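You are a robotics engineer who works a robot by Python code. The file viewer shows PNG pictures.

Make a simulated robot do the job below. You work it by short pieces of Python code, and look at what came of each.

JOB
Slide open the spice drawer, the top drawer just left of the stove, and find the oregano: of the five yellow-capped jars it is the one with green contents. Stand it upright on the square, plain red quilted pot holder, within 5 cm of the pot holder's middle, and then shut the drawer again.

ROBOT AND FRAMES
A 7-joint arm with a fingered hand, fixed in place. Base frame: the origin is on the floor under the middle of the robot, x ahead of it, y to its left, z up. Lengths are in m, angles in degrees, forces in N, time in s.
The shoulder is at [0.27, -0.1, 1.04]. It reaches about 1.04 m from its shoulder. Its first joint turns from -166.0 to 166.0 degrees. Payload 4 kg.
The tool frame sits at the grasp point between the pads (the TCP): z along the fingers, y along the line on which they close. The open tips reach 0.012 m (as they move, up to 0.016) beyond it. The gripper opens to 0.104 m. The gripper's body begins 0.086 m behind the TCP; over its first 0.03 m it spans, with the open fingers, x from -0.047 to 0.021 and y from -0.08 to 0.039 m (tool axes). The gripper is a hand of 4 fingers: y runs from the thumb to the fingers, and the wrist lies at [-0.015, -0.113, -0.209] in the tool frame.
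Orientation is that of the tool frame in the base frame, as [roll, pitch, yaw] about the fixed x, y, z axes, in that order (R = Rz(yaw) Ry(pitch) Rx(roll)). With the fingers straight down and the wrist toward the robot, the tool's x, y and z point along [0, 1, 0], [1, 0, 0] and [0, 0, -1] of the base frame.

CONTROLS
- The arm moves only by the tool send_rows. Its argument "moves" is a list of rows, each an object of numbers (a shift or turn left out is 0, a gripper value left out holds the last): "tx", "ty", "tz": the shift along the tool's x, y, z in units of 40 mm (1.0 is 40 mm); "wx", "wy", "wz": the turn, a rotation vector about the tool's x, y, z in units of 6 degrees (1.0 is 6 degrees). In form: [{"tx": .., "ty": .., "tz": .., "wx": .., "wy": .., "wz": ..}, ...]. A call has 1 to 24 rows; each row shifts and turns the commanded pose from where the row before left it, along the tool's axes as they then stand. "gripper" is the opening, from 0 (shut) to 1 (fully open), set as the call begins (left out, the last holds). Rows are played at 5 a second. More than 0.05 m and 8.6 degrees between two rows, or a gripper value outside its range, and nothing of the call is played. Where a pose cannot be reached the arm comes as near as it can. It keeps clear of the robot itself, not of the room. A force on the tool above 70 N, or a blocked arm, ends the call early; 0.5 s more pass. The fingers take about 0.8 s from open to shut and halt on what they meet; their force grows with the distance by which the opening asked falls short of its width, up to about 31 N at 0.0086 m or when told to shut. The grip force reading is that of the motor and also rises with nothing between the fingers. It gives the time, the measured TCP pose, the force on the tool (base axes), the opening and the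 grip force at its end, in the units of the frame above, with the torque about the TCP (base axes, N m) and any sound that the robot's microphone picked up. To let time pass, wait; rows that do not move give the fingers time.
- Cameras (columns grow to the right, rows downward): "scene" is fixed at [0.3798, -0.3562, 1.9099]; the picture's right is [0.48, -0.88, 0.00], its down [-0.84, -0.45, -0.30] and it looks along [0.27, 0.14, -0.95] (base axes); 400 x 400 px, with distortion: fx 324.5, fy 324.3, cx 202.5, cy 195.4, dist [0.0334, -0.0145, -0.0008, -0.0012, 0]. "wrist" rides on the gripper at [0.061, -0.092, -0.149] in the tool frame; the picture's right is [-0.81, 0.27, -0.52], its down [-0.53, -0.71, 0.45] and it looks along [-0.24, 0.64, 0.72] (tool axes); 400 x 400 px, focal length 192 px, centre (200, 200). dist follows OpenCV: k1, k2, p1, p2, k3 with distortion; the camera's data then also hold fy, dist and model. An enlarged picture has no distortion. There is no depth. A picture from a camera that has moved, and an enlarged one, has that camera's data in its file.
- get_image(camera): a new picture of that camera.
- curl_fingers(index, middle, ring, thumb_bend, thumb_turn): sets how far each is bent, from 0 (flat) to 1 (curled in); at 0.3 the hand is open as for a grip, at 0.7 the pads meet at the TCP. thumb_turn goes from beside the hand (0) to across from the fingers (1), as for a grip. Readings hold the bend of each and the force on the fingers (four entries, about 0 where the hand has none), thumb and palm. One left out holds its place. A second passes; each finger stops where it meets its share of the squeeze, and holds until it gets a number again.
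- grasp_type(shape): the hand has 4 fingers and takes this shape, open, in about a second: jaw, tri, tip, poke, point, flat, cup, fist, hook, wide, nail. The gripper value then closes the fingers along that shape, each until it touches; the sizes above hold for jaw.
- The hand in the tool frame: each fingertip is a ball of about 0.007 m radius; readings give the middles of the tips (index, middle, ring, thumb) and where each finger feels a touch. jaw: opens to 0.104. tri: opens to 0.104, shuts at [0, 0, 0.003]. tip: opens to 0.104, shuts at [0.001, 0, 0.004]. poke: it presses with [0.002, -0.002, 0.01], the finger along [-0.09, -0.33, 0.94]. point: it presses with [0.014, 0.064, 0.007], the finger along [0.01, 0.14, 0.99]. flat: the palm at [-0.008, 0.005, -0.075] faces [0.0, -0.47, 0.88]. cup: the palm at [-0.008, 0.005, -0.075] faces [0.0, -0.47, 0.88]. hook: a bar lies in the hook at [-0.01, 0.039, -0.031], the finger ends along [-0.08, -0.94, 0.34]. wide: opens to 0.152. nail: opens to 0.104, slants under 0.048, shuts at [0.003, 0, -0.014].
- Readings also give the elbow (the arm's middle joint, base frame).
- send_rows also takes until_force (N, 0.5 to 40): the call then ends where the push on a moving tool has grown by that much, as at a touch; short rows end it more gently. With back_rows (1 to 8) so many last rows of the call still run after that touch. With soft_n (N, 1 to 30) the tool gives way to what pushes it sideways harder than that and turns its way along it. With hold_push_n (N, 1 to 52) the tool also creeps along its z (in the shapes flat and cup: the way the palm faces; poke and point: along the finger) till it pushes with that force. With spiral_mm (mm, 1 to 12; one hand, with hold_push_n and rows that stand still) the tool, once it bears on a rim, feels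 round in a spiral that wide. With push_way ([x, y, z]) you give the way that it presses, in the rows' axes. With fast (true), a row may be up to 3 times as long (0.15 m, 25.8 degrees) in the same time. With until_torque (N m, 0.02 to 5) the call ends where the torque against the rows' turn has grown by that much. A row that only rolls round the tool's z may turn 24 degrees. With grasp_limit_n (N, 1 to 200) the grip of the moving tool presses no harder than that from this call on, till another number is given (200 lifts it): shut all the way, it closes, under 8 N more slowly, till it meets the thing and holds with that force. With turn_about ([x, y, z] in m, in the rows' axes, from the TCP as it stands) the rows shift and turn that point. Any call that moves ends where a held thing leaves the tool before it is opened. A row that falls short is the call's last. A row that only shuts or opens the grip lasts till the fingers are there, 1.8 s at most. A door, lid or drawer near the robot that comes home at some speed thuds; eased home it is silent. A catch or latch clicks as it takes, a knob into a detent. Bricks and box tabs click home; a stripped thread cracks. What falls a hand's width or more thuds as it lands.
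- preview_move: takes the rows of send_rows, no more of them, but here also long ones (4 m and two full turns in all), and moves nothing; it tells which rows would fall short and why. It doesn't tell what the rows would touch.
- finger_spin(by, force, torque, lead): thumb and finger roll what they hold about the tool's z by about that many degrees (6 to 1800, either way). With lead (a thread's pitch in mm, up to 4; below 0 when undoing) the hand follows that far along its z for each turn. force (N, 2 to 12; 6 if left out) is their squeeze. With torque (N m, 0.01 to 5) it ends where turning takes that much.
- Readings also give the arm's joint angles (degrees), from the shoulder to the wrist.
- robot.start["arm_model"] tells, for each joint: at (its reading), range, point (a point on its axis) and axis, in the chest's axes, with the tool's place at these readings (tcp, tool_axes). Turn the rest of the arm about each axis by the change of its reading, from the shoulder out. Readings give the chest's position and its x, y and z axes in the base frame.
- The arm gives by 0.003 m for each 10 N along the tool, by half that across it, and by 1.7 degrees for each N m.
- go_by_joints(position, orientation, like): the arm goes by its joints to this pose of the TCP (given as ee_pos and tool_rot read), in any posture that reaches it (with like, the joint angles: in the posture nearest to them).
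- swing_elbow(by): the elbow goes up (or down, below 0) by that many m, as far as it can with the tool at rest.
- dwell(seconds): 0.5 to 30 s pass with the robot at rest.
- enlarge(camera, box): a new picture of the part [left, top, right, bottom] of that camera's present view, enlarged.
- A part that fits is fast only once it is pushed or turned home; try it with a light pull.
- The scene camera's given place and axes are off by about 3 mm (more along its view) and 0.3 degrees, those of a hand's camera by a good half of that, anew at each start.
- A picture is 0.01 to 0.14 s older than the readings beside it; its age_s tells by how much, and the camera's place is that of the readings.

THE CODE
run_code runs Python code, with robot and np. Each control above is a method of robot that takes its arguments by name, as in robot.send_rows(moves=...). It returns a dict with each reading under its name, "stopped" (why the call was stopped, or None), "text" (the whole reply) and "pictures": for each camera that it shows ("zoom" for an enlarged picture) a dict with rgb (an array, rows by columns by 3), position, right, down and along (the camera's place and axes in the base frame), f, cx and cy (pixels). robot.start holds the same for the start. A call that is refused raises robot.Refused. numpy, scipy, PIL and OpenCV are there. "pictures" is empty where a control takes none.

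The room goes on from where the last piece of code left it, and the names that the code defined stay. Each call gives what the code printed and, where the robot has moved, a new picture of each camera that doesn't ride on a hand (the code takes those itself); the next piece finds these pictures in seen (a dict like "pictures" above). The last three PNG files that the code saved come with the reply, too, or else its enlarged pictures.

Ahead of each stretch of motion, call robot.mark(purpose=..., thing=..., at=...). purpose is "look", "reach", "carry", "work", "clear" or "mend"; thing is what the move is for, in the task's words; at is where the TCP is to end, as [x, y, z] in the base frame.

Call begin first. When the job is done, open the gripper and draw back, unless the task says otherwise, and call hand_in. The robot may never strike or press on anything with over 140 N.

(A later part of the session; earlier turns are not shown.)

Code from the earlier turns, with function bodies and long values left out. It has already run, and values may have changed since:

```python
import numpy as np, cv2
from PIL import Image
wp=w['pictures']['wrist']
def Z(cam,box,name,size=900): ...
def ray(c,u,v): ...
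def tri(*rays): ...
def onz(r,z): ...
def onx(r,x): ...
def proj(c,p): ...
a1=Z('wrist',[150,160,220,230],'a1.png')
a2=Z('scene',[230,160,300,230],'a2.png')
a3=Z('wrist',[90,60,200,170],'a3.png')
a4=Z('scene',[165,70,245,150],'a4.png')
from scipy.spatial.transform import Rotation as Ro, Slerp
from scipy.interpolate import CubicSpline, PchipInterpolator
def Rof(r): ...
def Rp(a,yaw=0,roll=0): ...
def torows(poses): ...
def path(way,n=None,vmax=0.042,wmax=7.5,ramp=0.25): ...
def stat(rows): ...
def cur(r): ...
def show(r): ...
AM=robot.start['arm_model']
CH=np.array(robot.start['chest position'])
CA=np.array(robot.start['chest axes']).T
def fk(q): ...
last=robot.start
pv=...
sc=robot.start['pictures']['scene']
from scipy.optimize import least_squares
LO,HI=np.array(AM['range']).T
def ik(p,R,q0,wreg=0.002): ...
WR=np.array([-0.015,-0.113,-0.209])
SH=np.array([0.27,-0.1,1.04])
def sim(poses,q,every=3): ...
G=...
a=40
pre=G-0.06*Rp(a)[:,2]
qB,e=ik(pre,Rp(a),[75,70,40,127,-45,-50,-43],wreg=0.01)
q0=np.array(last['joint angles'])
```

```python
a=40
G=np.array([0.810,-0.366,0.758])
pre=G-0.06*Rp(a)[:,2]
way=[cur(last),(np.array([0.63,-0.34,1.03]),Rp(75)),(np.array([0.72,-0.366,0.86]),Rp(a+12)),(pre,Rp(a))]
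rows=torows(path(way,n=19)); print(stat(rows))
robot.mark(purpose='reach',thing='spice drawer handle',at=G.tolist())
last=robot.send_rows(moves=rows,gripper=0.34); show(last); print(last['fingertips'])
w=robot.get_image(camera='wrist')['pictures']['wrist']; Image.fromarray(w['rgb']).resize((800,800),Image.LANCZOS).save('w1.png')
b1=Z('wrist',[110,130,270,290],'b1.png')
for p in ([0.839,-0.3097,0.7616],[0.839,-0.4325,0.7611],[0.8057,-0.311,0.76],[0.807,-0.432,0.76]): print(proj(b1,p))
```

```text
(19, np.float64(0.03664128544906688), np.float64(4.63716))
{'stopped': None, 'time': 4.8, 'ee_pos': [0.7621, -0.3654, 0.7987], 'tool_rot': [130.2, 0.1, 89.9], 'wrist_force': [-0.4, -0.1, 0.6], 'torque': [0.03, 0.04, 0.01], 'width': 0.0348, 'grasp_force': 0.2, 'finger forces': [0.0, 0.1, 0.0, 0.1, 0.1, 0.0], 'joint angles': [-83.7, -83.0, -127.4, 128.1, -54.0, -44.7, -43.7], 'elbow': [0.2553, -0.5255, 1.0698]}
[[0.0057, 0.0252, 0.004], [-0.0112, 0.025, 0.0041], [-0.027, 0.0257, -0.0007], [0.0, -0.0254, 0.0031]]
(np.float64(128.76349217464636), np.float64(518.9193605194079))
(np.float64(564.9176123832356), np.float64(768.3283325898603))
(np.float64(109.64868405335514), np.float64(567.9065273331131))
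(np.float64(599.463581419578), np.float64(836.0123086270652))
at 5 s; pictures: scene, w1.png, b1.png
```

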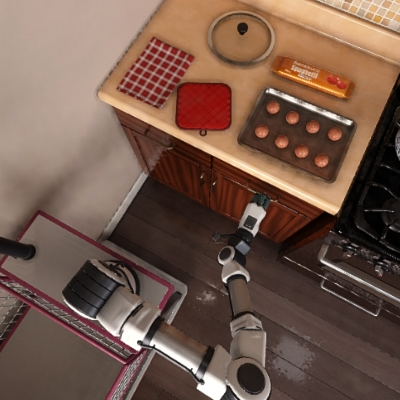

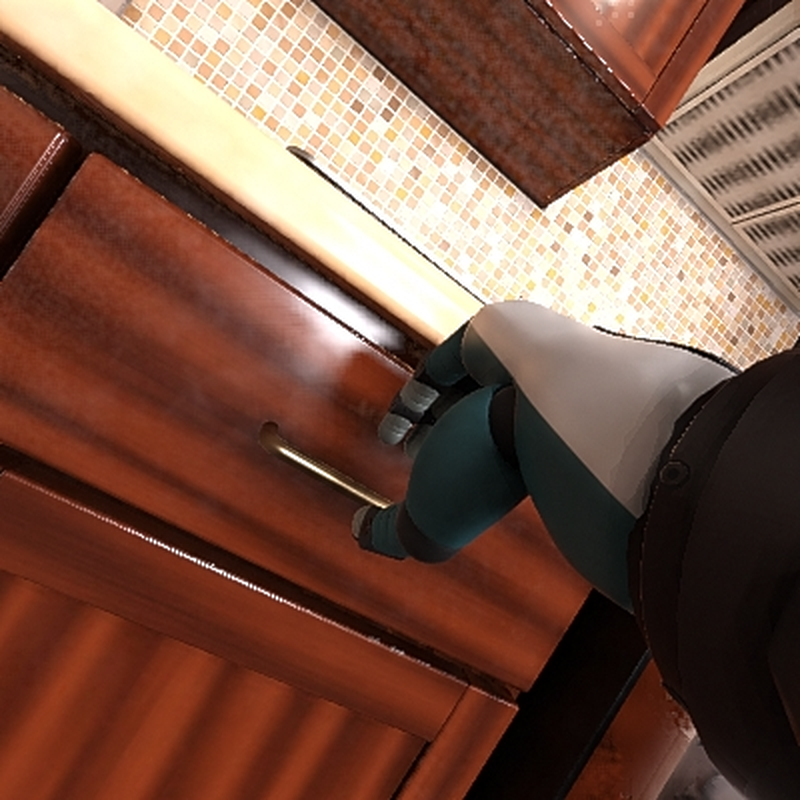

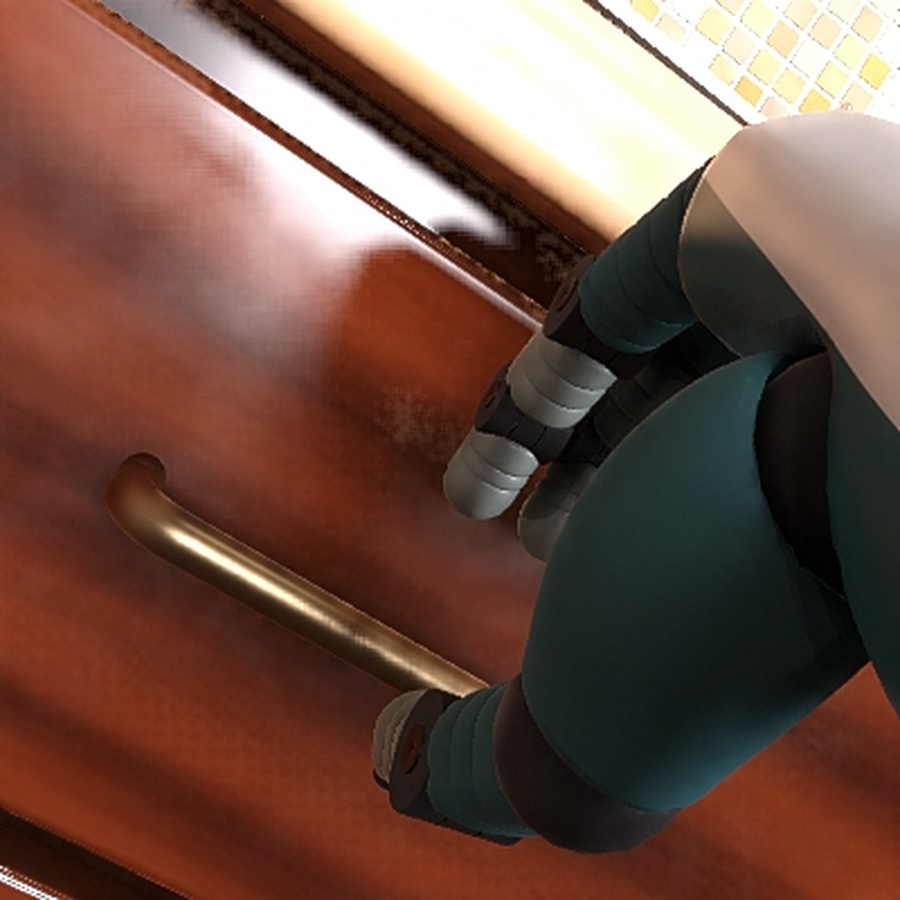

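```python
print('L foot',tri(ray(b1,140,477),ray(a2,254,257)),tri(ray(b1,140,477),ray(a1,337,381)))
# bar centre line: planes through bar from each camera
def plane(c,p,q):
    o,d1=ray(c,*p);_,d2=ray(c,*q);n=np.cross(d1,d2);n/=np.linalg.norm(n);return n,n@o
pl=[plane(b1,(200,549),(430,680)),plane(a2,(280,391),(520,508)),plane(a1,(360,500),(580,636))]
for y in (-0.33,-0.37):
    for idx in ((0,1),(0,2),(1,2)):
        A=np.array([[pl[i][0][0],pl[i][0][2]] for i in idx]);b=np.array([pl[i][1]-pl[i][0][1]*y for i in idx]); print(y,idx,np.linalg.solve(A,b))
w['s']=2
print('drawer top-left',onx(ray(w,92,152),0.838),'bottom right',onx(ray(w,525,692),0.838))
```

```text
L foot (array([ 0.8346, -0.3082,  0.7718]), [0.0015, 0.0015]) (array([ 0.8272, -0.3078,  0.7737]), [0.0013, 0.0013])
-0.33 (0, 1) [0.8007 0.773 ]
-0.33 (0, 2) [0.7939 0.7747]
-0.33 (1, 2) [0.8055 0.7599]
-0.37 (0, 1) [0.8012 0.7729]
-0.37 (0, 2) [0.7948 0.7744]
-0.37 (1, 2) [0.8058 0.7604]
drawer top-left [ 0.838  -0.1511  0.851 ] bottom right [ 0.838  -0.583   0.6925]
at 5 s; pictures: none, as the robot has not moved
```

```python
G=np.array([0.801,-0.365,0.771])
robot.mark(purpose='reach',thing='spice drawer handle',at=G.tolist())
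rows=torows(path([cur(last),(G,Rp(40))],n=4,ramp=0)); print(stat(rows))
last=robot.send_rows(moves=rows,until_force=4); show(last)
b2=Z('wrist',[110,150,270,310],'b2.png')
print(proj(b2,[0.798,-0.33,0.7735]),proj(b2,[0.798,-0.36,0.7735]),proj(b2,[0.831,-0.308,0.773]))
b3=Z('scene',[230,160,300,230],'b3.png')
```

```text
(4, np.float64(0.01193925133331232), np.float64(0.061265406225699676))
{'stopped': None, 'time': 7.1, 'ee_pos': [0.801, -0.3655, 0.7712], 'tool_rot': [129.8, -0.3, 89.9], 'wrist_force': [-0.2, 0.5, 0.4], 'torque': [0.0, 0.02, 0.02], 'width': 0.0348, 'grasp_force': 0.1, 'finger forces': [0.1, 0.0, 0.2, 0.0, 0.0, 0.1], 'joint angles': [-92.9, -82.3, -132.4, 121.6, -55.0, -50.6, -37.7], 'elbow': [0.3227, -0.5218, 1.0707]}
(np.float64(317.51076372628336), np.float64(373.9559871825827)) (np.float64(473.49343762755444), np.float64(466.7688237920274)) (np.float64(203.26253125795927), np.float64(280.50110647825466))
at 7 s; pictures: scene, b2.png, b3.png
```

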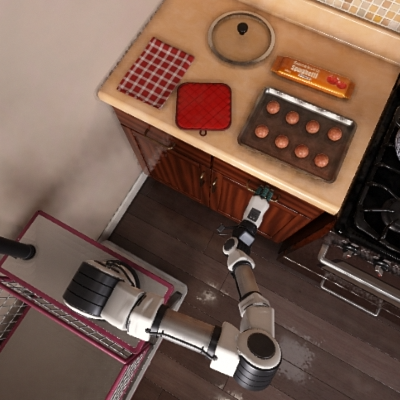

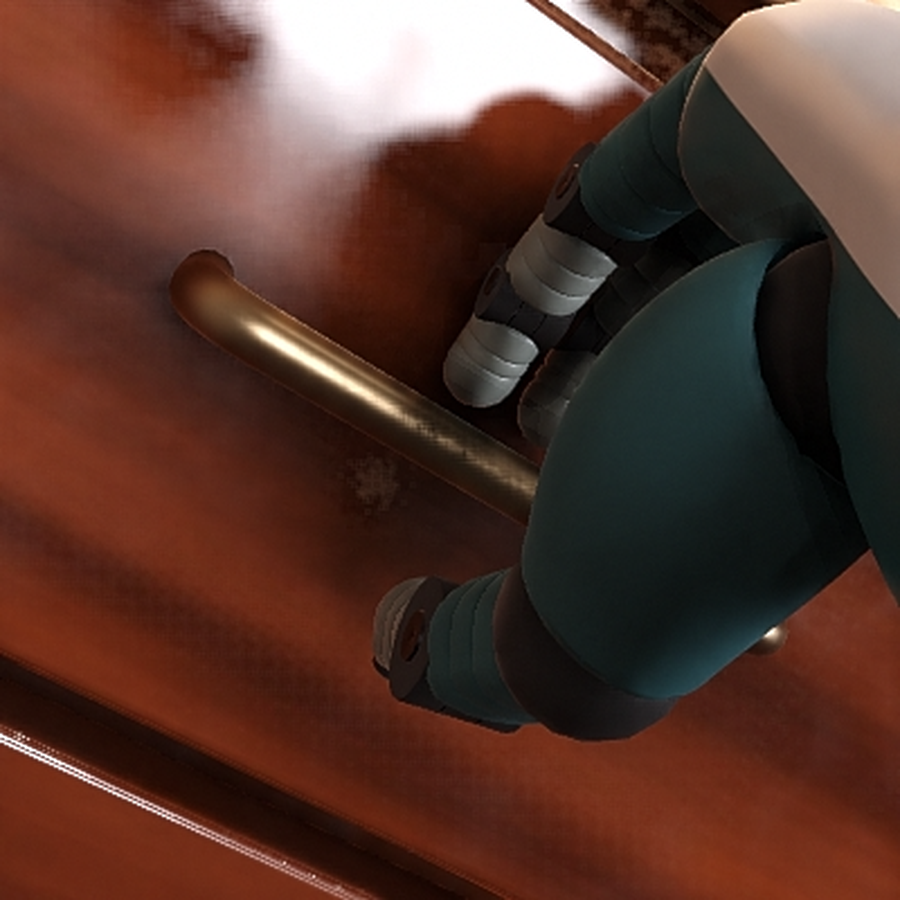

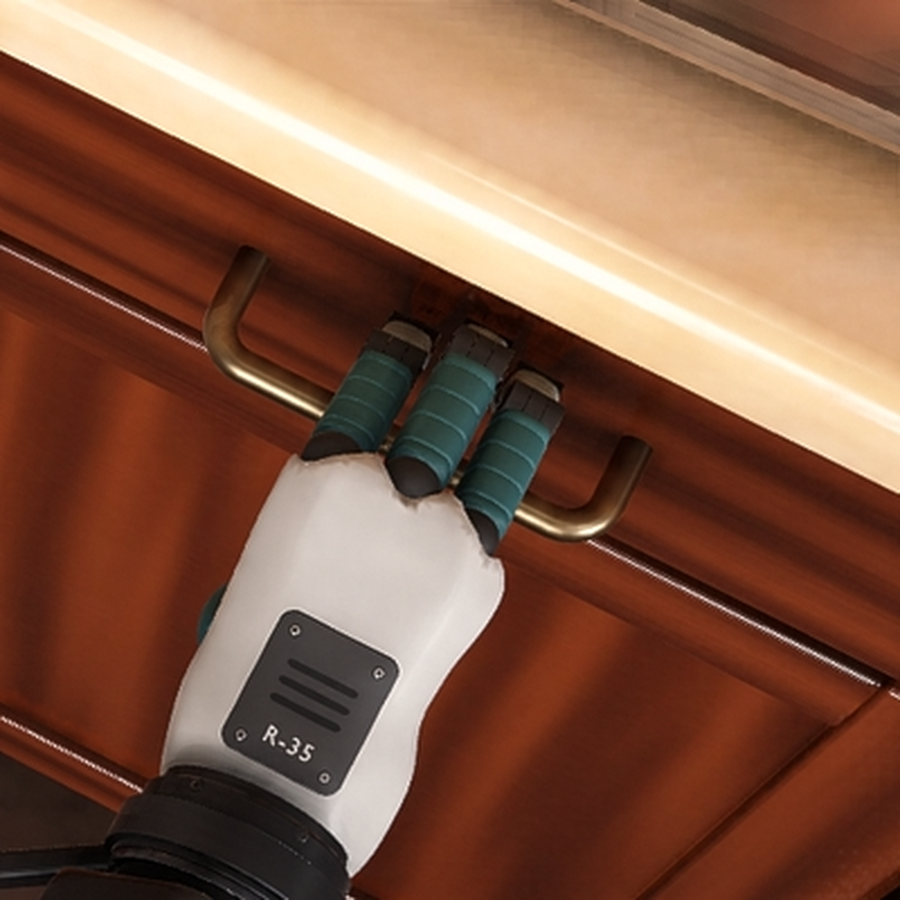

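```python
robot.mark(purpose='work',thing='spice drawer',at=[0.55,-0.365,0.771])
last=robot.send_rows(moves=[{'tx':0}],gripper=0.0); show(last); print(last['text'])
b2=Z('wrist',[110,150,270,310],'b2.png')
```

```text
{'stopped': None, 'time': 8.8, 'ee_pos': [0.8016, -0.3656, 0.7696], 'tool_rot': [129.9, -0.2, 90.0], 'wrist_force': [2.7, 0.3, -0.3], 'torque': [0.11, 0.01, 0.01], 'width': 0.0001, 'grasp_force': 30.4, 'finger forces': [17.5, 4.2, 1.1, 0.0, 22.0, 0.0], 'joint angles': [-93.0, -82.4, -132.3, 121.4, -55.0, -50.5, -37.7], 'elbow': [0.3203, -0.5218, 1.0683]}
time: 8.8
ee_pos: [0.8016, -0.3656, 0.7696]
tool_rot: [129.9, -0.2, 90.0]
wrist_force: [2.7, 0.3, -0.3]
mean force: [0.91, 0.12, 0.34]
torque: [0.11, 0.01, 0.01]
width: 0.0001
grasp_force: 30.4
shape: jaw
bend: [0.67, 0.71, 0.7, 0.71, 1.0]
finger forces: [17.5, 4.2, 1.1, 0.0, 22.0, 0.0]
fingertips: [[0.0078, 0.0056, 0.0051], [-0.0108, 0.0021, 0.0028], [-0.0267, 0.0077, -0.0006], [0.0003, -0.0071, 0.0019]]
touch: [[0.0073, 0.004, -0.0057], [-0.0079, 0.003, -0.0017], [-0.027, 0.0032, -0.0042], [0.0001, -0.0048, -0.0055]]
joint angles: [-93.0, -82.4, -132.3, 121.4, -55.0, -50.5, -37.7]
elbow: [0.3203, -0.5218, 1.0683]
joints allow a turn about the tool's z of: [270.0, -130.0]
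chest position: [0.2709, -0.0025, 1.039]
chest axes: [[1.0, 0.0, -0.0017], [0.0, 1.0, 0.0022], [0.0017, -0.0022, 1.0]]
at 9 s; pictures: scene, b2.png
```

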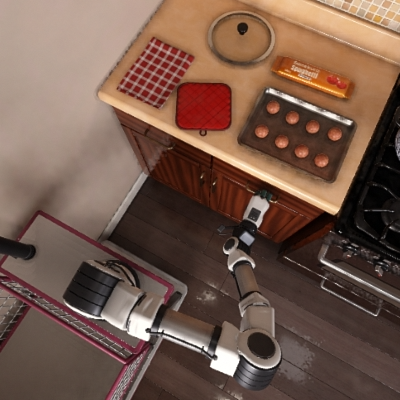

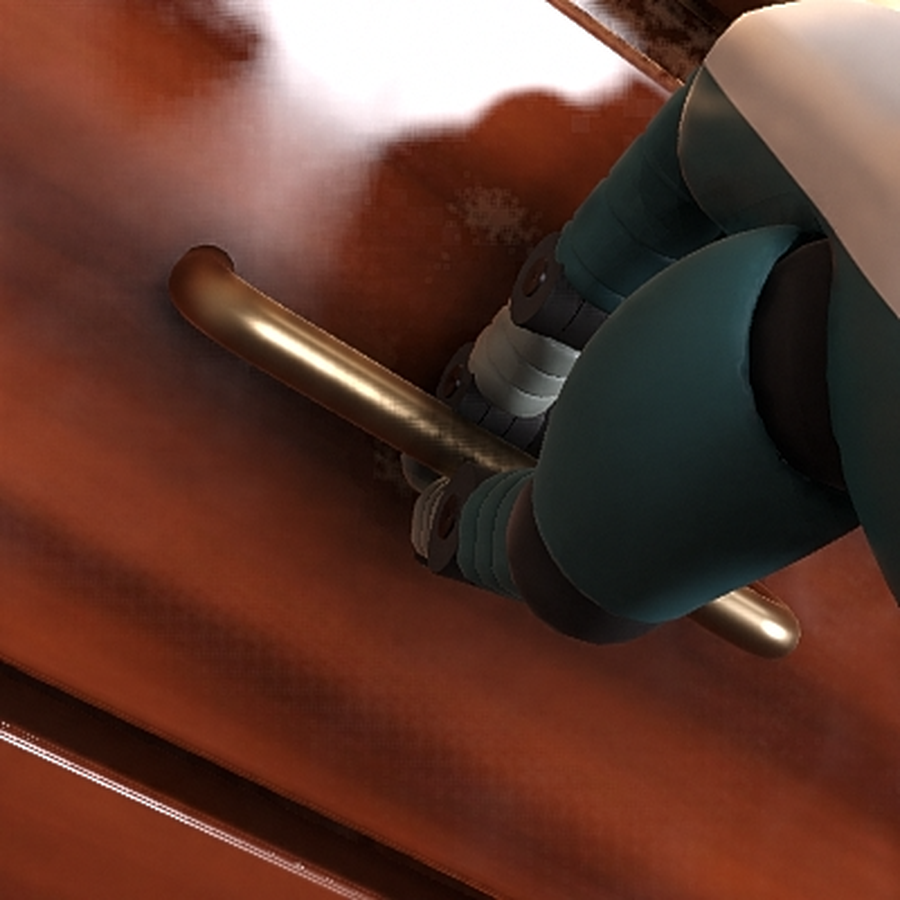

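```python
p0,R0=cur(last)
rows=torows(path([(p0,R0),(p0+[-0.24,0,0],R0)],n=18,ramp=0.3)); print(stat(rows))
last=robot.send_rows(moves=rows,soft_n=8); print(last['text'])
c1=Z('scene',[170,140,330,300],'c1.png',1000)
w=robot.get_image(camera='wrist')['pictures']['wrist']; Image.fromarray(w['rgb']).resize((800,800),Image.LANCZOS).save('w1.png')
```

```text
(18, np.float64(0.019003054878624123), np.float64(0.0))
time: 12.8
ee_pos: [0.5611, -0.3656, 0.7686]
tool_rot: [129.8, -0.3, 89.8]
wrist_force: [2.7, -0.1, 0.0]
torque: [0.07, 0.02, 0.02]
width: 0.0001
grasp_force: 30.8
shape: jaw
bend: [0.7, 0.72, 0.71, 0.7, 1.0]
finger forces: [24.6, 0.1, 1.5, 0.0, 34.8, 0.0]
fingertips: [[0.0064, 0.0033, 0.0046], [-0.0074, -0.0001, 0.0026], [-0.027, 0.0055, -0.0008], [0.001, -0.006, 0.0019]]
touch: [[0.0054, 0.0029, -0.0054], -, [-0.0268, 0.0024, -0.0056], [0.0019, -0.0039, -0.005]]
joint angles: [-62.4, -78.0, -145.6, 138.4, -87.2, -49.5, -29.3]
elbow: [0.0932, -0.4839, 1.0963]
joints allow a turn about the tool's z of: [30.0, -140.0]
chest position: [0.2705, -0.0025, 1.039]
chest axes: [[1.0, 0.0, -0.0013], [0.0, 1.0, 0.0023], [0.0013, -0.0023, 1.0]]
at 13 s; pictures: scene, c1.png, w1.png
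```

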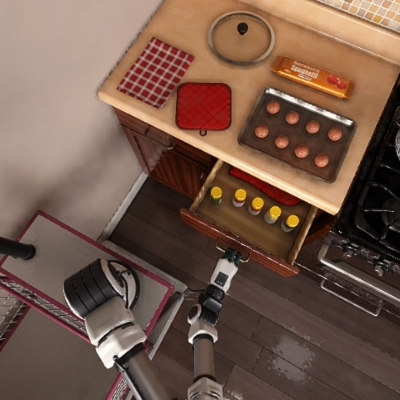

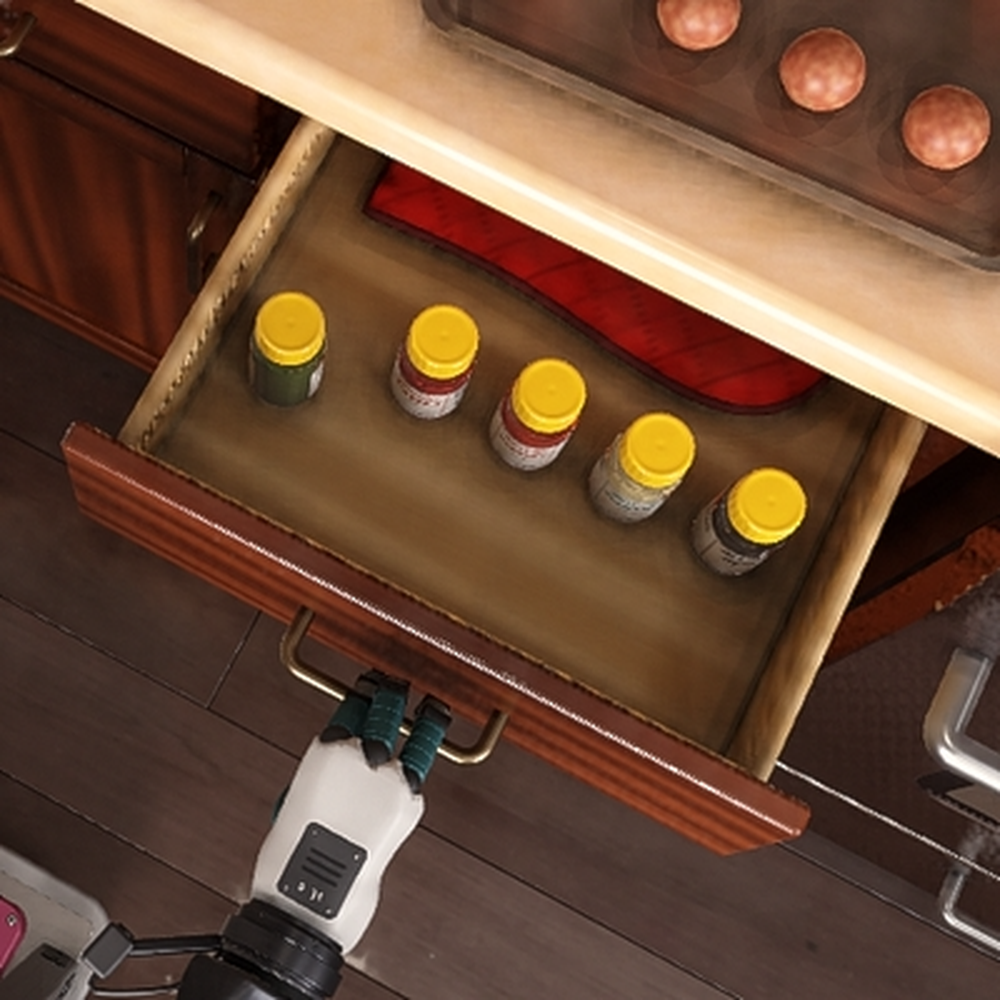

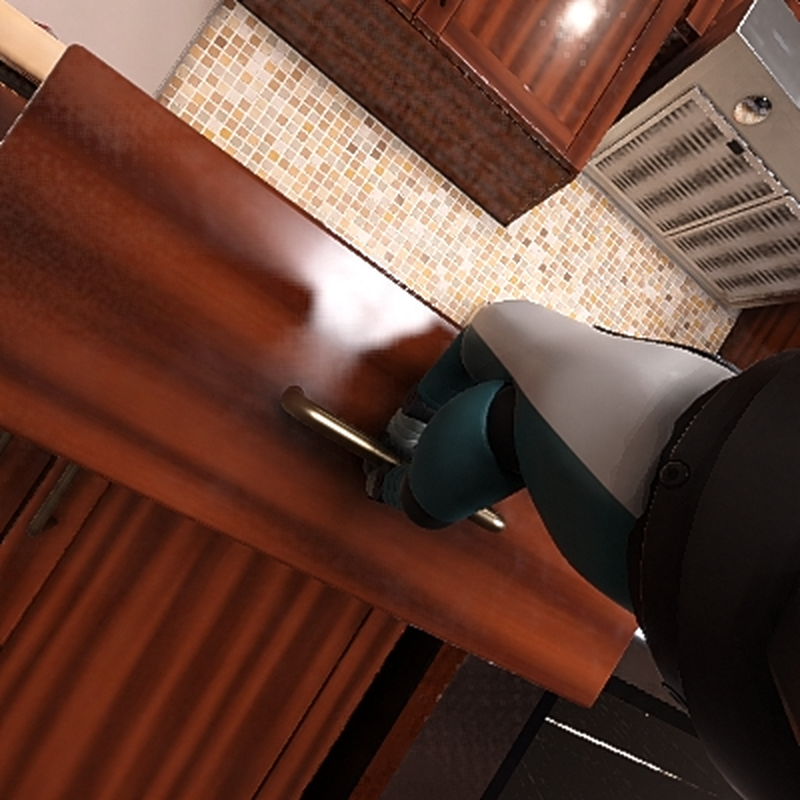

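```python
c2=Z('scene',[185,165,252,232],'c2.png',1000)
c3=Z('scene',[240,180,307,247],'c3.png',1000)
for z in (0.79,0.80,0.81,0.82):
    print(z,'cap',onz(ray(c1,291,324),z),'next',onz(ray(c1,443,338),z))
print('front top',onx(ray(c1,75,423),0.611),onx(ray(c1,65,443),0.591))
for z in (0.82,0.84): print('side',onz(ray(c1,145,450),z),onz(ray(c1,336,135),z),onz(ray(c1,120,437),z))
for z in (0.70,0.71,0.72): print('floor',onz(ray(c1,160,455),z),'jar base front',onz(ray(c1,275,404),z))
```

```text
0.79 cap [ 0.7286 -0.2241  0.79  ] next [ 0.763  -0.3055  0.79  ]
0.8 cap [ 0.7255 -0.2253  0.8   ] next [ 0.7596 -0.3059  0.8   ]
0.81 cap [ 0.7224 -0.2265  0.81  ] next [ 0.7562 -0.3064  0.81  ]
0.82 cap [ 0.7193 -0.2276  0.82  ] next [ 0.7527 -0.3068  0.82  ]
front top [ 0.611  -0.1487  0.8184] [ 0.591  -0.1565  0.855 ]
side [ 0.6156 -0.1908  0.82  ] [ 0.8343 -0.1967  0.82  ] [ 0.6156 -0.175   0.82  ]
side [ 0.6113 -0.1938  0.84  ] [ 0.8259 -0.1997  0.84  ] [ 0.6112 -0.1783  0.84  ]
floor [ 0.6432 -0.1822  0.7   ] jar base front [ 0.7057 -0.2291  0.7   ]
floor [ 0.6411 -0.1836  0.71  ] jar base front [ 0.703  -0.2301  0.71  ]
floor [ 0.6389 -0.1851  0.72  ] jar base front [ 0.7003 -0.2312  0.72  ]
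at 13 s; pictures: c2.png, c3.png
```

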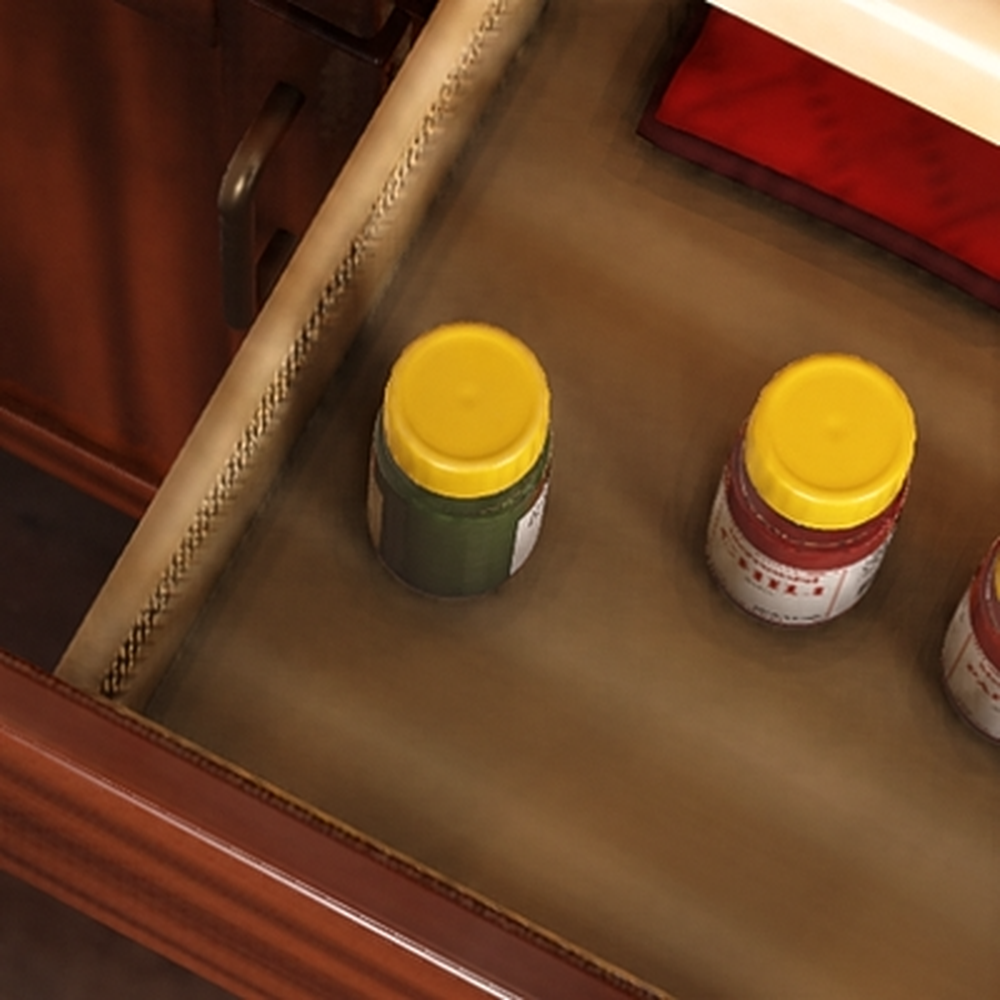

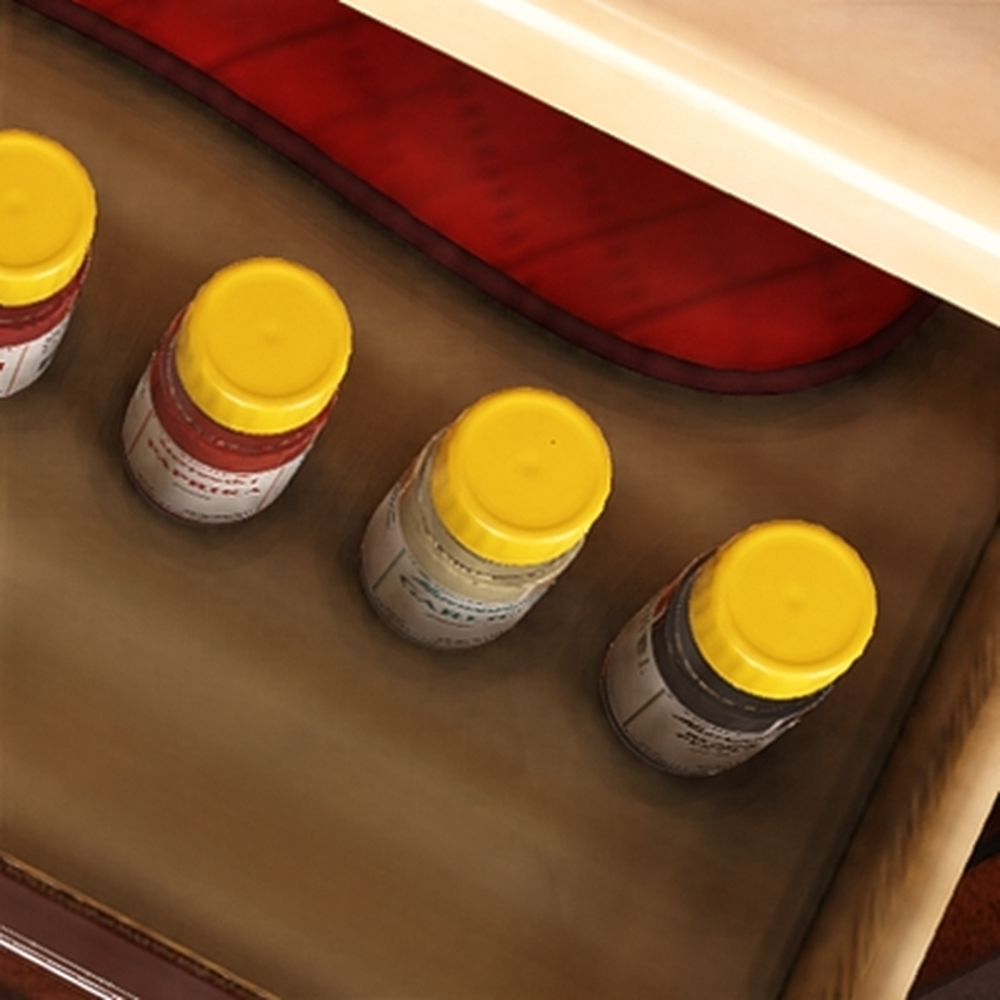

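```python
def handpts(op):
    h=op/2+0.007; P=[]
    for x in (0.008,-0.011,-0.03):
        P+=[[x,h,0.005],[x,h+0.012,-0.018],[x,max(h+0.012,0.042),-0.04],[x,0.035,-0.08]]
    P+=[[0,-h,0.004],[0,-h-0.008,-0.025],[0,-0.05,-0.06],[0.012,-0.07,-0.1],[-0.04,-0.07,-0.1],[-0.04,0.03,-0.07],[0.015,0.03,-0.07],[0.061,-0.092,-0.149]]
    return np.array(P)
def boxd(P,lo,hi): return np.linalg.norm(np.maximum(np.maximum(np.array(lo)-P,P-np.array(hi)),0),axis=1).min()
def clear(poses,op,boxes):
    return {k:min((round(float(boxd(p+handpts(op)@R.T,*b))-0.008,3),i) for i,(p,R) in enumerate(poses)) for k,b in boxes.items()}
BX={'front':([0.59,-0.59,0.69],[0.612,-0.15,0.855]),'side':([0.61,-0.192,0.7],[0.85,-0.175,0.84]),'counter':([0.812,-0.62,0.87],[1.4,0.3,0.92])}
p0,R0=cur(last)
way=[(p0,R0),(p0-0.04*R0[:,2],Rp(41)),(np.array([0.528,-0.378,0.865]),Rp(62)),(np.array([0.585,-0.355,0.91]),Rp(80)),(np.array([0.665,-0.28,0.91]),Rp(88)),(np.array([0.715,-0.228,0.875]),Rp(90))]
ps1=path(way,vmax=0.036,wmax=6.5,ramp=0.2); print(stat(torows(ps1)),clear(ps1[2:],0.036,BX))
q=sim(ps1,last['joint angles'],2)
ext=[(np.array([0.72,-0.225,0.775]),Rp(90)),(np.array([0.72,-0.225,1.03]),Rp(90)),(np.array([0.83,-0.14,1.05]),Rp(90)),(np.array([0.94,-0.055,1.04]),Rp(90)),(np.array([0.94,-0.055,0.99]),Rp(90))]
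print(robot.preview_move(moves=torows(ps1))['text'])
print(robot.preview_move(moves=torows(ps1[::2]+[ps1[-1]]+ext))['text'])
```

```text
(16, np.float64(0.03752651129215185), np.float64(6.28284)) {'front': (0.022, 0), 'side': (0.033, 14), 'counter': (0.047, 14)}
0 [ 0.561 -0.366  0.769] [ -62.  -78. -146.  138.  -87.  -49.  -29.] 0.0 elb [ 0.09 -0.48  1.09] wr [ 0.33 -0.38  0.82] 0.364
2 [ 0.54  -0.366  0.783] [ -60.  -75. -147.  140.  -90.  -50.  -27.] 0.0 elb [ 0.08 -0.47  1.12] wr [ 0.31 -0.38  0.83] 0.351
4 [ 0.529 -0.37   0.822] [ -60.  -62. -143.  146.  -83.  -45.  -22.] 0.0 elb [ 0.1  -0.45  1.21] wr [ 0.31 -0.38  0.91] 0.317
6 [ 0.528 -0.378  0.863] [ -61.  -45. -136.  147.  -78.  -37.   -8.] 0.4 elb [ 0.14 -0.39  1.32] wr [ 0.33 -0.4   0.99] 0.302
8 [ 0.561 -0.366  0.902] [ -67.  -30. -126.  147.  -72.  -26.    7.] 0.0 elb [ 0.21 -0.33  1.4 ] wr [ 0.39 -0.38  1.07] 0.309
10 [ 0.611 -0.335  0.91 ] [ -80.  -24. -124.  144.  -62.  -16.   12.] 0.0 elb [ 0.27 -0.3   1.42] wr [ 0.47 -0.35  1.1 ] 0.328
12 [ 0.663 -0.282  0.91 ] [-102.  -20. -133.  141.  -45.  -11.   10.] 0.0 elb [ 0.33 -0.26  1.43] wr [ 0.54 -0.3   1.11] 0.344
14 [ 0.702 -0.242  0.888] [-124.  -22. -147.  139.  -24.  -12.   -3.] 0.0 elb [ 0.39 -0.24  1.42] wr [ 0.59 -0.26  1.1 ] 0.358
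16 [ 0.715 -0.228  0.875] [-128.  -25. -147.  138.   -9.  -13.  -16.] 0.0 elb [ 0.41 -0.25  1.41] wr [ 0.6  -0.24  1.08] 0.364
would fall short: row 5, 6, 7, 8, 9, 10, 11, 12, 13, 14, 15 (row 5: joint 4 at its end (1 is at the shoulder); short by 0.008 m and 2.0 degrees; another posture of the arm reaches the last pose)
fingertips at the last pose, as now bent (base frame): [[0.718, -0.221, 0.872], [0.715, -0.235, 0.874], [0.72, -0.253, 0.877], [0.709, -0.226, 0.874]]
would fall short: row 3, 4, 5, 6, 7, 8, 9, 10, 11 (row 3: joint 4 at its end (1 is at the shoulder); short by 0.027 m and 8.0 degrees; another posture of the arm reaches the last pose)
fingertips at the last pose, as now bent (base frame): [[0.942, -0.046, 0.986], [0.939, -0.06, 0.988], [0.944, -0.079, 0.991], [0.933, -0.051, 0.988]]
at 13 s; pictures: scene
```

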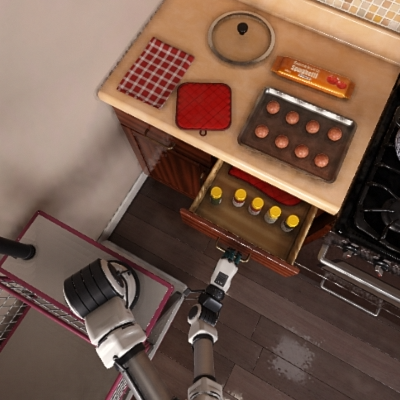

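```python
def tryway(way,**k):
    ps=path(way,**k); d=[np.linalg.norm(p+R@WR-SH) for p,R in ps]
    print(stat(torows(ps)),'mindist',round(min(d),3),clear(ps[2:],0.036,BX)); print('  ',robot.preview_move(moves=torows(ps))['would fall short'],robot.preview_move(moves=torows(ps))['text'][:220]); return ps
END=(np.array([0.715,-0.228,0.875]),Rp(90))
for yy,yaw in ((-0.39,8),(-0.40,14),(-0.42,14)):
    way=[(p0,R0),(p0-0.036*R0[:,2]+[0,-0.004,0],Rp(42,2)),(np.array([0.535,yy,0.865]),Rp(60,yaw)),(np.array([0.60,yy+0.025,0.91]),Rp(80,yaw)),(np.array([0.68,-0.29,0.905]),Rp(88,yaw/2)),END]
    ps1=tryway(way,vmax=0.036,wmax=6.5,ramp=0.2)
```

```text
(16, np.float64(0.03710123298651946), np.float64(6.187395821086607)) mindist 0.34 {'front': (0.021, 0), 'side': (0.033, 14), 'counter': (0.047, 14)}
Traceback (most recent call last):
  File "code15", line 7, in <module>
    ps1=tryway(way,vmax=0.036,wmax=6.5,ramp=0.2)
  File "code15", line 3, in tryway
    print(stat(torows(ps)),'mindist',round(min(d),3),clear(ps[2:],0.036,BX)); print('  ',robot.preview_move(moves=torows(ps))['would fall short'],robot.preview_move(moves=torows(ps))['text'][:220]); return ps
                                                                                         ~~~~~~~~~~~~~~~~~~~~~~~~~~~~~~~~~~~~^^^^^^^^^^^^^^^^^^^^
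KeyError: 'would fall short'
at 13 s; pictures: scene
```

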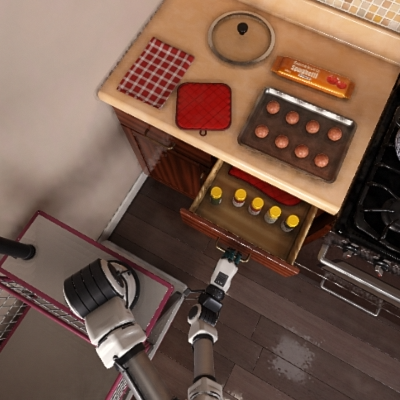

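```python
def tryway(way,op=0.036,**k):
    ps=path(way,**k); d=[np.linalg.norm(p+R@WR-SH) for p,R in ps]
    print(stat(torows(ps)),'mindist',round(min(d),3),clear(ps[2:],op,BX)); print('  ',robot.preview_move(moves=torows(ps))['text'][:220]); return ps
yy,yaw=-0.39,8
way=[(p0,R0),(p0-0.036*R0[:,2]+[0,-0.004,0],Rp(42,2)),(np.array([0.535,yy,0.865]),Rp(60,yaw)),(np.array([0.60,yy+0.025,0.91]),Rp(80,yaw)),(np.array([0.68,-0.29,0.905]),Rp(88,yaw/2)),END]
ps1=tryway(way,vmax=0.036,wmax=6.5,ramp=0.2)
print(robot.preview_move(moves=torows(ps1+ext))['text'])
q=sim(ps1,last['joint angles'],2)
for p,R in ps1: print(p.round(3),np.round(np.degrees(np.arcsin(-R[2,2]))))
```

```text
(16, np.float64(0.03710123298651946), np.float64(6.187395821086607)) mindist 0.34 {'front': (0.021, 0), 'side': (0.033, 14), 'counter': (0.047, 14)}
   every row is in reach
fingertips at the last pose, as now bent (base frame): [[0.718, -0.221, 0.872], [0.715, -0.235, 0.874], [0.72, -0.254, 0.877], [0.709, -0.226, 0.874]]
every row is in reach
fingertips at the last pose, as now bent (base frame): [[0.942, -0.046, 0.986], [0.939, -0.06, 0.988], [0.944, -0.079, 0.991], [0.933, -0.051, 0.988]]
0 [ 0.561 -0.366  0.769] [ -62.  -78. -146.  138.  -87.  -49.  -29.] 0.0 elb [ 0.09 -0.48  1.09] wr [ 0.33 -0.38  0.82] 0.364
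2 [ 0.54  -0.368  0.782] [ -61.  -74. -146.  139.  -91.  -49.  -24.] 0.0 elb [ 0.08 -0.47  1.13] wr [ 0.31 -0.39  0.83] 0.356
4 [ 0.534 -0.38   0.825] [ -62.  -59. -142.  142.  -90.  -44.  -13.] 0.0 elb [ 0.11 -0.45  1.23] wr [ 0.31 -0.41  0.91] 0.34
6 [ 0.536 -0.39   0.87 ] [ -65.  -43. -138.  142.  -94.  -38.    6.] 0.0 elb [ 0.16 -0.39  1.33] wr [ 0.34 -0.43  1.  ] 0.342
8 [ 0.576 -0.376  0.904] [ -73.  -30. -132.  141.  -92.  -29.   22.] 0.0 elb [ 0.23 -0.33  1.4 ] wr [ 0.41 -0.41  1.07] 0.347
10 [ 0.626 -0.346  0.909] [ -85.  -26. -130.  139.  -87.  -17.   31.] 0.0 elb [ 0.28 -0.31  1.41] wr [ 0.49 -0.38  1.1 ] 0.36
12 [ 0.677 -0.294  0.905] [-105.  -23. -136.  138.  -65.  -11.   24.] 0.0 elb [ 0.34 -0.28  1.42] wr [ 0.56 -0.32  1.11] 0.367
14 [ 0.707 -0.246  0.886] [-124.  -23. -147.  138.  -27.  -12.   -1.] 0.0 elb [ 0.4  -0.25  1.42] wr [ 0.59 -0.26  1.09] 0.365
16 [ 0.715 -0.228  0.875] [-128.  -25. -147.  138.   -9.  -13.  -16.] 0.0 elb [ 0.41 -0.25  1.41] wr [ 0.6  -0.24  1.08] 0.364
[ 0.561 -0.366  0.769] 40.0
[ 0.556 -0.366  0.772] 40.0
[ 0.54  -0.368  0.782] 41.0
[ 0.533 -0.372  0.8  ] 44.0
[ 0.534 -0.38   0.825] 50.0
[ 0.534 -0.388  0.85 ] 56.0
[ 0.536 -0.39   0.87 ] 62.0
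[ 0.551 -0.385  0.889] 68.0
[ 0.576 -0.376  0.904] 74.0
[ 0.601 -0.364  0.91 ] 80.0
[ 0.626 -0.346  0.909] 83.0
[ 0.653 -0.321  0.908] 85.0
[ 0.677 -0.294  0.905] 88.0
[ 0.695 -0.268  0.898] 89.0
[ 0.707 -0.246  0.886] 89.0
[ 0.713 -0.233  0.878] 90.0
[ 0.715 -0.228  0.875] 90.0
at 13 s; pictures: scene
```

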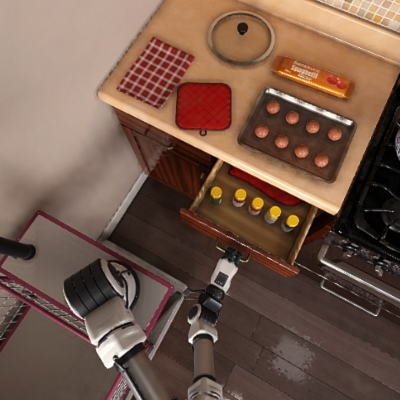

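```python
pb=(p0-0.036*R0[:,2]+[0,-0.004,0],Rp(42,2))
robot.mark(purpose='clear',thing='spice drawer handle',at=pb[0].tolist())
last=robot.send_rows(moves=[{'tx':0}]+torows(path([(p0,R0),pb],n=3,ramp=0)),gripper=0.32); show(last)
if last['stopped'] is None and np.linalg.norm(last['wrist_force'])<4:
    way=[cur(last)]+way[2:]
    ps1=tryway(way,op=0.075,vmax=0.036,wmax=6.5,ramp=0.2)
    robot.mark(purpose='reach',thing='oregano jar',at=[0.722,-0.225,0.78])
    last=robot.send_rows(moves=torows(ps1),gripper=0.7); show(last)
    w=robot.get_image(camera='wrist')['pictures']['wrist']; Image.fromarray(w['rgb']).resize((800,800),Image.LANCZOS).save('w1.png'); w['s']=2
    print(proj(w,[0.7255,-0.2253,0.8]))
    d1=Z('wrist',[90,170,250,330],'d1.png',1000)
```

```text
{'stopped': None, 'time': 14.9, 'ee_pos': [0.5336, -0.3692, 0.7944], 'tool_rot': [132.0, 0.3, 92.1], 'wrist_force': [-0.2, 0.5, 0.8], 'torque': [-0.03, 0.01, -0.01], 'width': 0.0326, 'grasp_force': 0.1, 'finger forces': [0.0, 0.0, 0.1, 0.0, 0.0, 0.0], 'joint angles': [-58.6, -71.4, -144.6, 140.6, -92.7, -47.2, -22.1], 'elbow': [0.076, -0.4634, 1.1441]}
(14, np.float64(0.03899144483396327), np.float64(6.482099999999999)) mindist 0.341 {'front': (0.008, 1), 'side': (0.033, 12), 'counter': (0.033, 12)}
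   every row is in reach
fingertips at the last pose, as now bent (base frame): [[0.739, -0.221, 0.87], [0.739, -0.238, 0.87], [0.739, -0.254, 0.874], [0.69, -0.228, 0.871]]
{'stopped': None, 'time': 18.0, 'ee_pos': [0.7144, -0.2294, 0.8752], 'tool_rot': [180.0, 0.1, 90.4], 'wrist_force': [0.3, 0.2, -0.1], 'torque': [0.01, 0.04, -0.01], 'width': 0.0744, 'grasp_force': 0.1, 'finger forces': [0.0, 0.1, 0.1, 0.0, 0.0, 0.0], 'joint angles': [-128.2, -23.9, -147.9, 138.4, -12.5, -13.4, -13.2], 'elbow': [0.4116, -0.2456, 1.4152]}
(np.float64(336.1954934610576), np.float64(494.0484905427211))
at 18 s; pictures: scene, w1.png, d1.png
```

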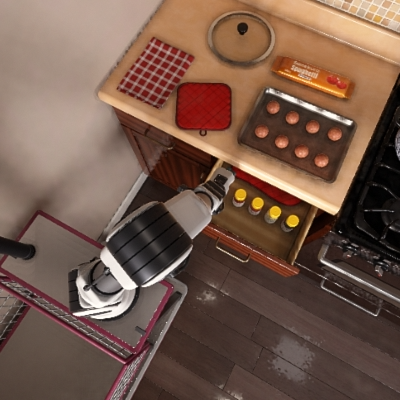

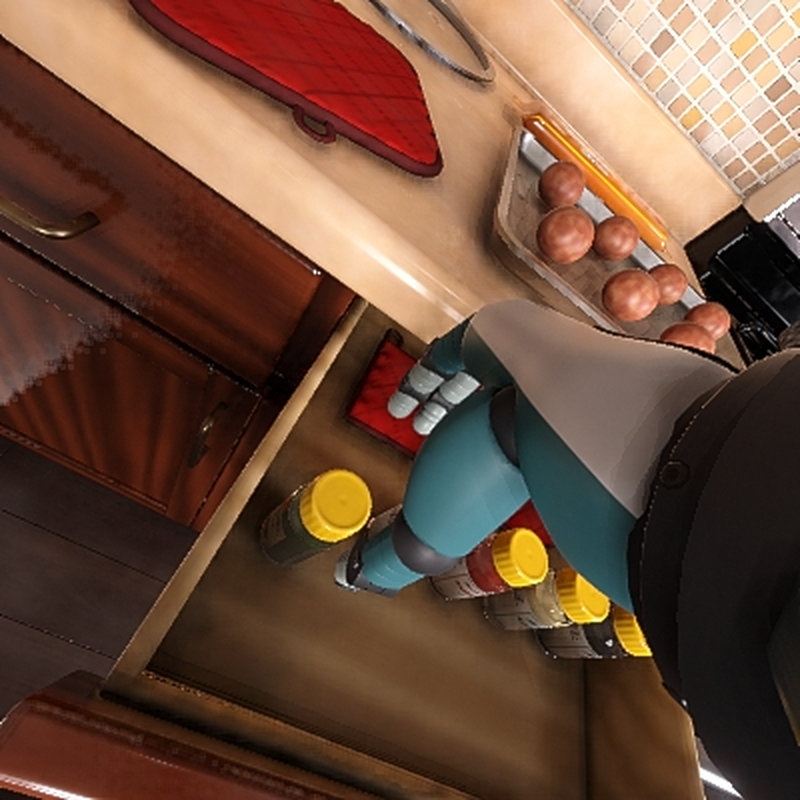

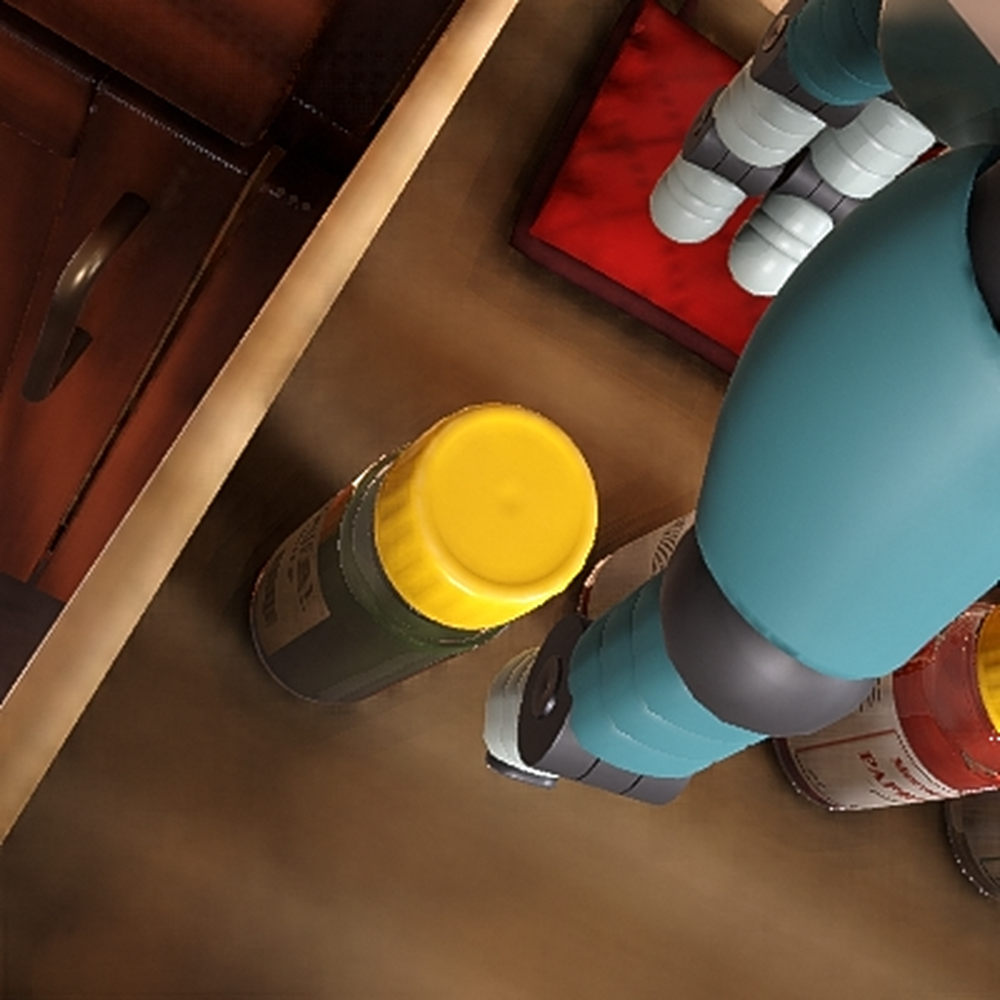

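```python
print('cap',tri(ray(d1,510,495),ray(c2,467,396)))
print('mitt corner',tri(ray(d1,512,243),ray(c2,638,132)))
print('loop',tri(ray(w,312,132),ray(a4,427,735)),tri(ray(w,312,132),ray(a3,424,548)))
print('paprika cap',tri(ray(w,526,557),ray(c3,270,331)))
# side wall top edges
for nm,pw,pc in (('inner',((518,0),(0,845)),((505,0),(105,690))),('outer',((465,0),(0,712)),((438,0),(55,675)))):
    P=[plane(d1,*pw),plane(c2,*pc)]
    for x in (0.68,0.76):
        print(nm,x,np.linalg.solve(np.array([[p[0][1],p[0][2]] for p in P]),np.array([p[1]-p[0][0]*x for p in P])))
e1=Z('wrist',[60,0,240,180],'e1.png',1000)
e2=Z('wrist',[120,220,200,300],'e2.png',1000)
```

```text
cap (array([ 0.7206, -0.2269,  0.813 ]), [0.0014, 0.0014])
mitt corner (array([ 0.8372, -0.2216,  0.7176]), [0.0015, 0.0015])
loop (array([ 0.8469, -0.1023,  0.9137]), [0.002, 0.002]) (array([ 0.8313, -0.1077,  0.9222]), [0.0027, 0.0027])
paprika cap (array([ 0.7539, -0.3745,  0.8128]), [0.0033, 0.0033])
inner 0.68 [-0.1816  0.7848]
inner 0.76 [-0.1817  0.782 ]
outer 0.68 [-0.1703  0.7953]
outer 0.76 [-0.1699  0.7958]
at 18 s; pictures: e1.png, e2.png
```

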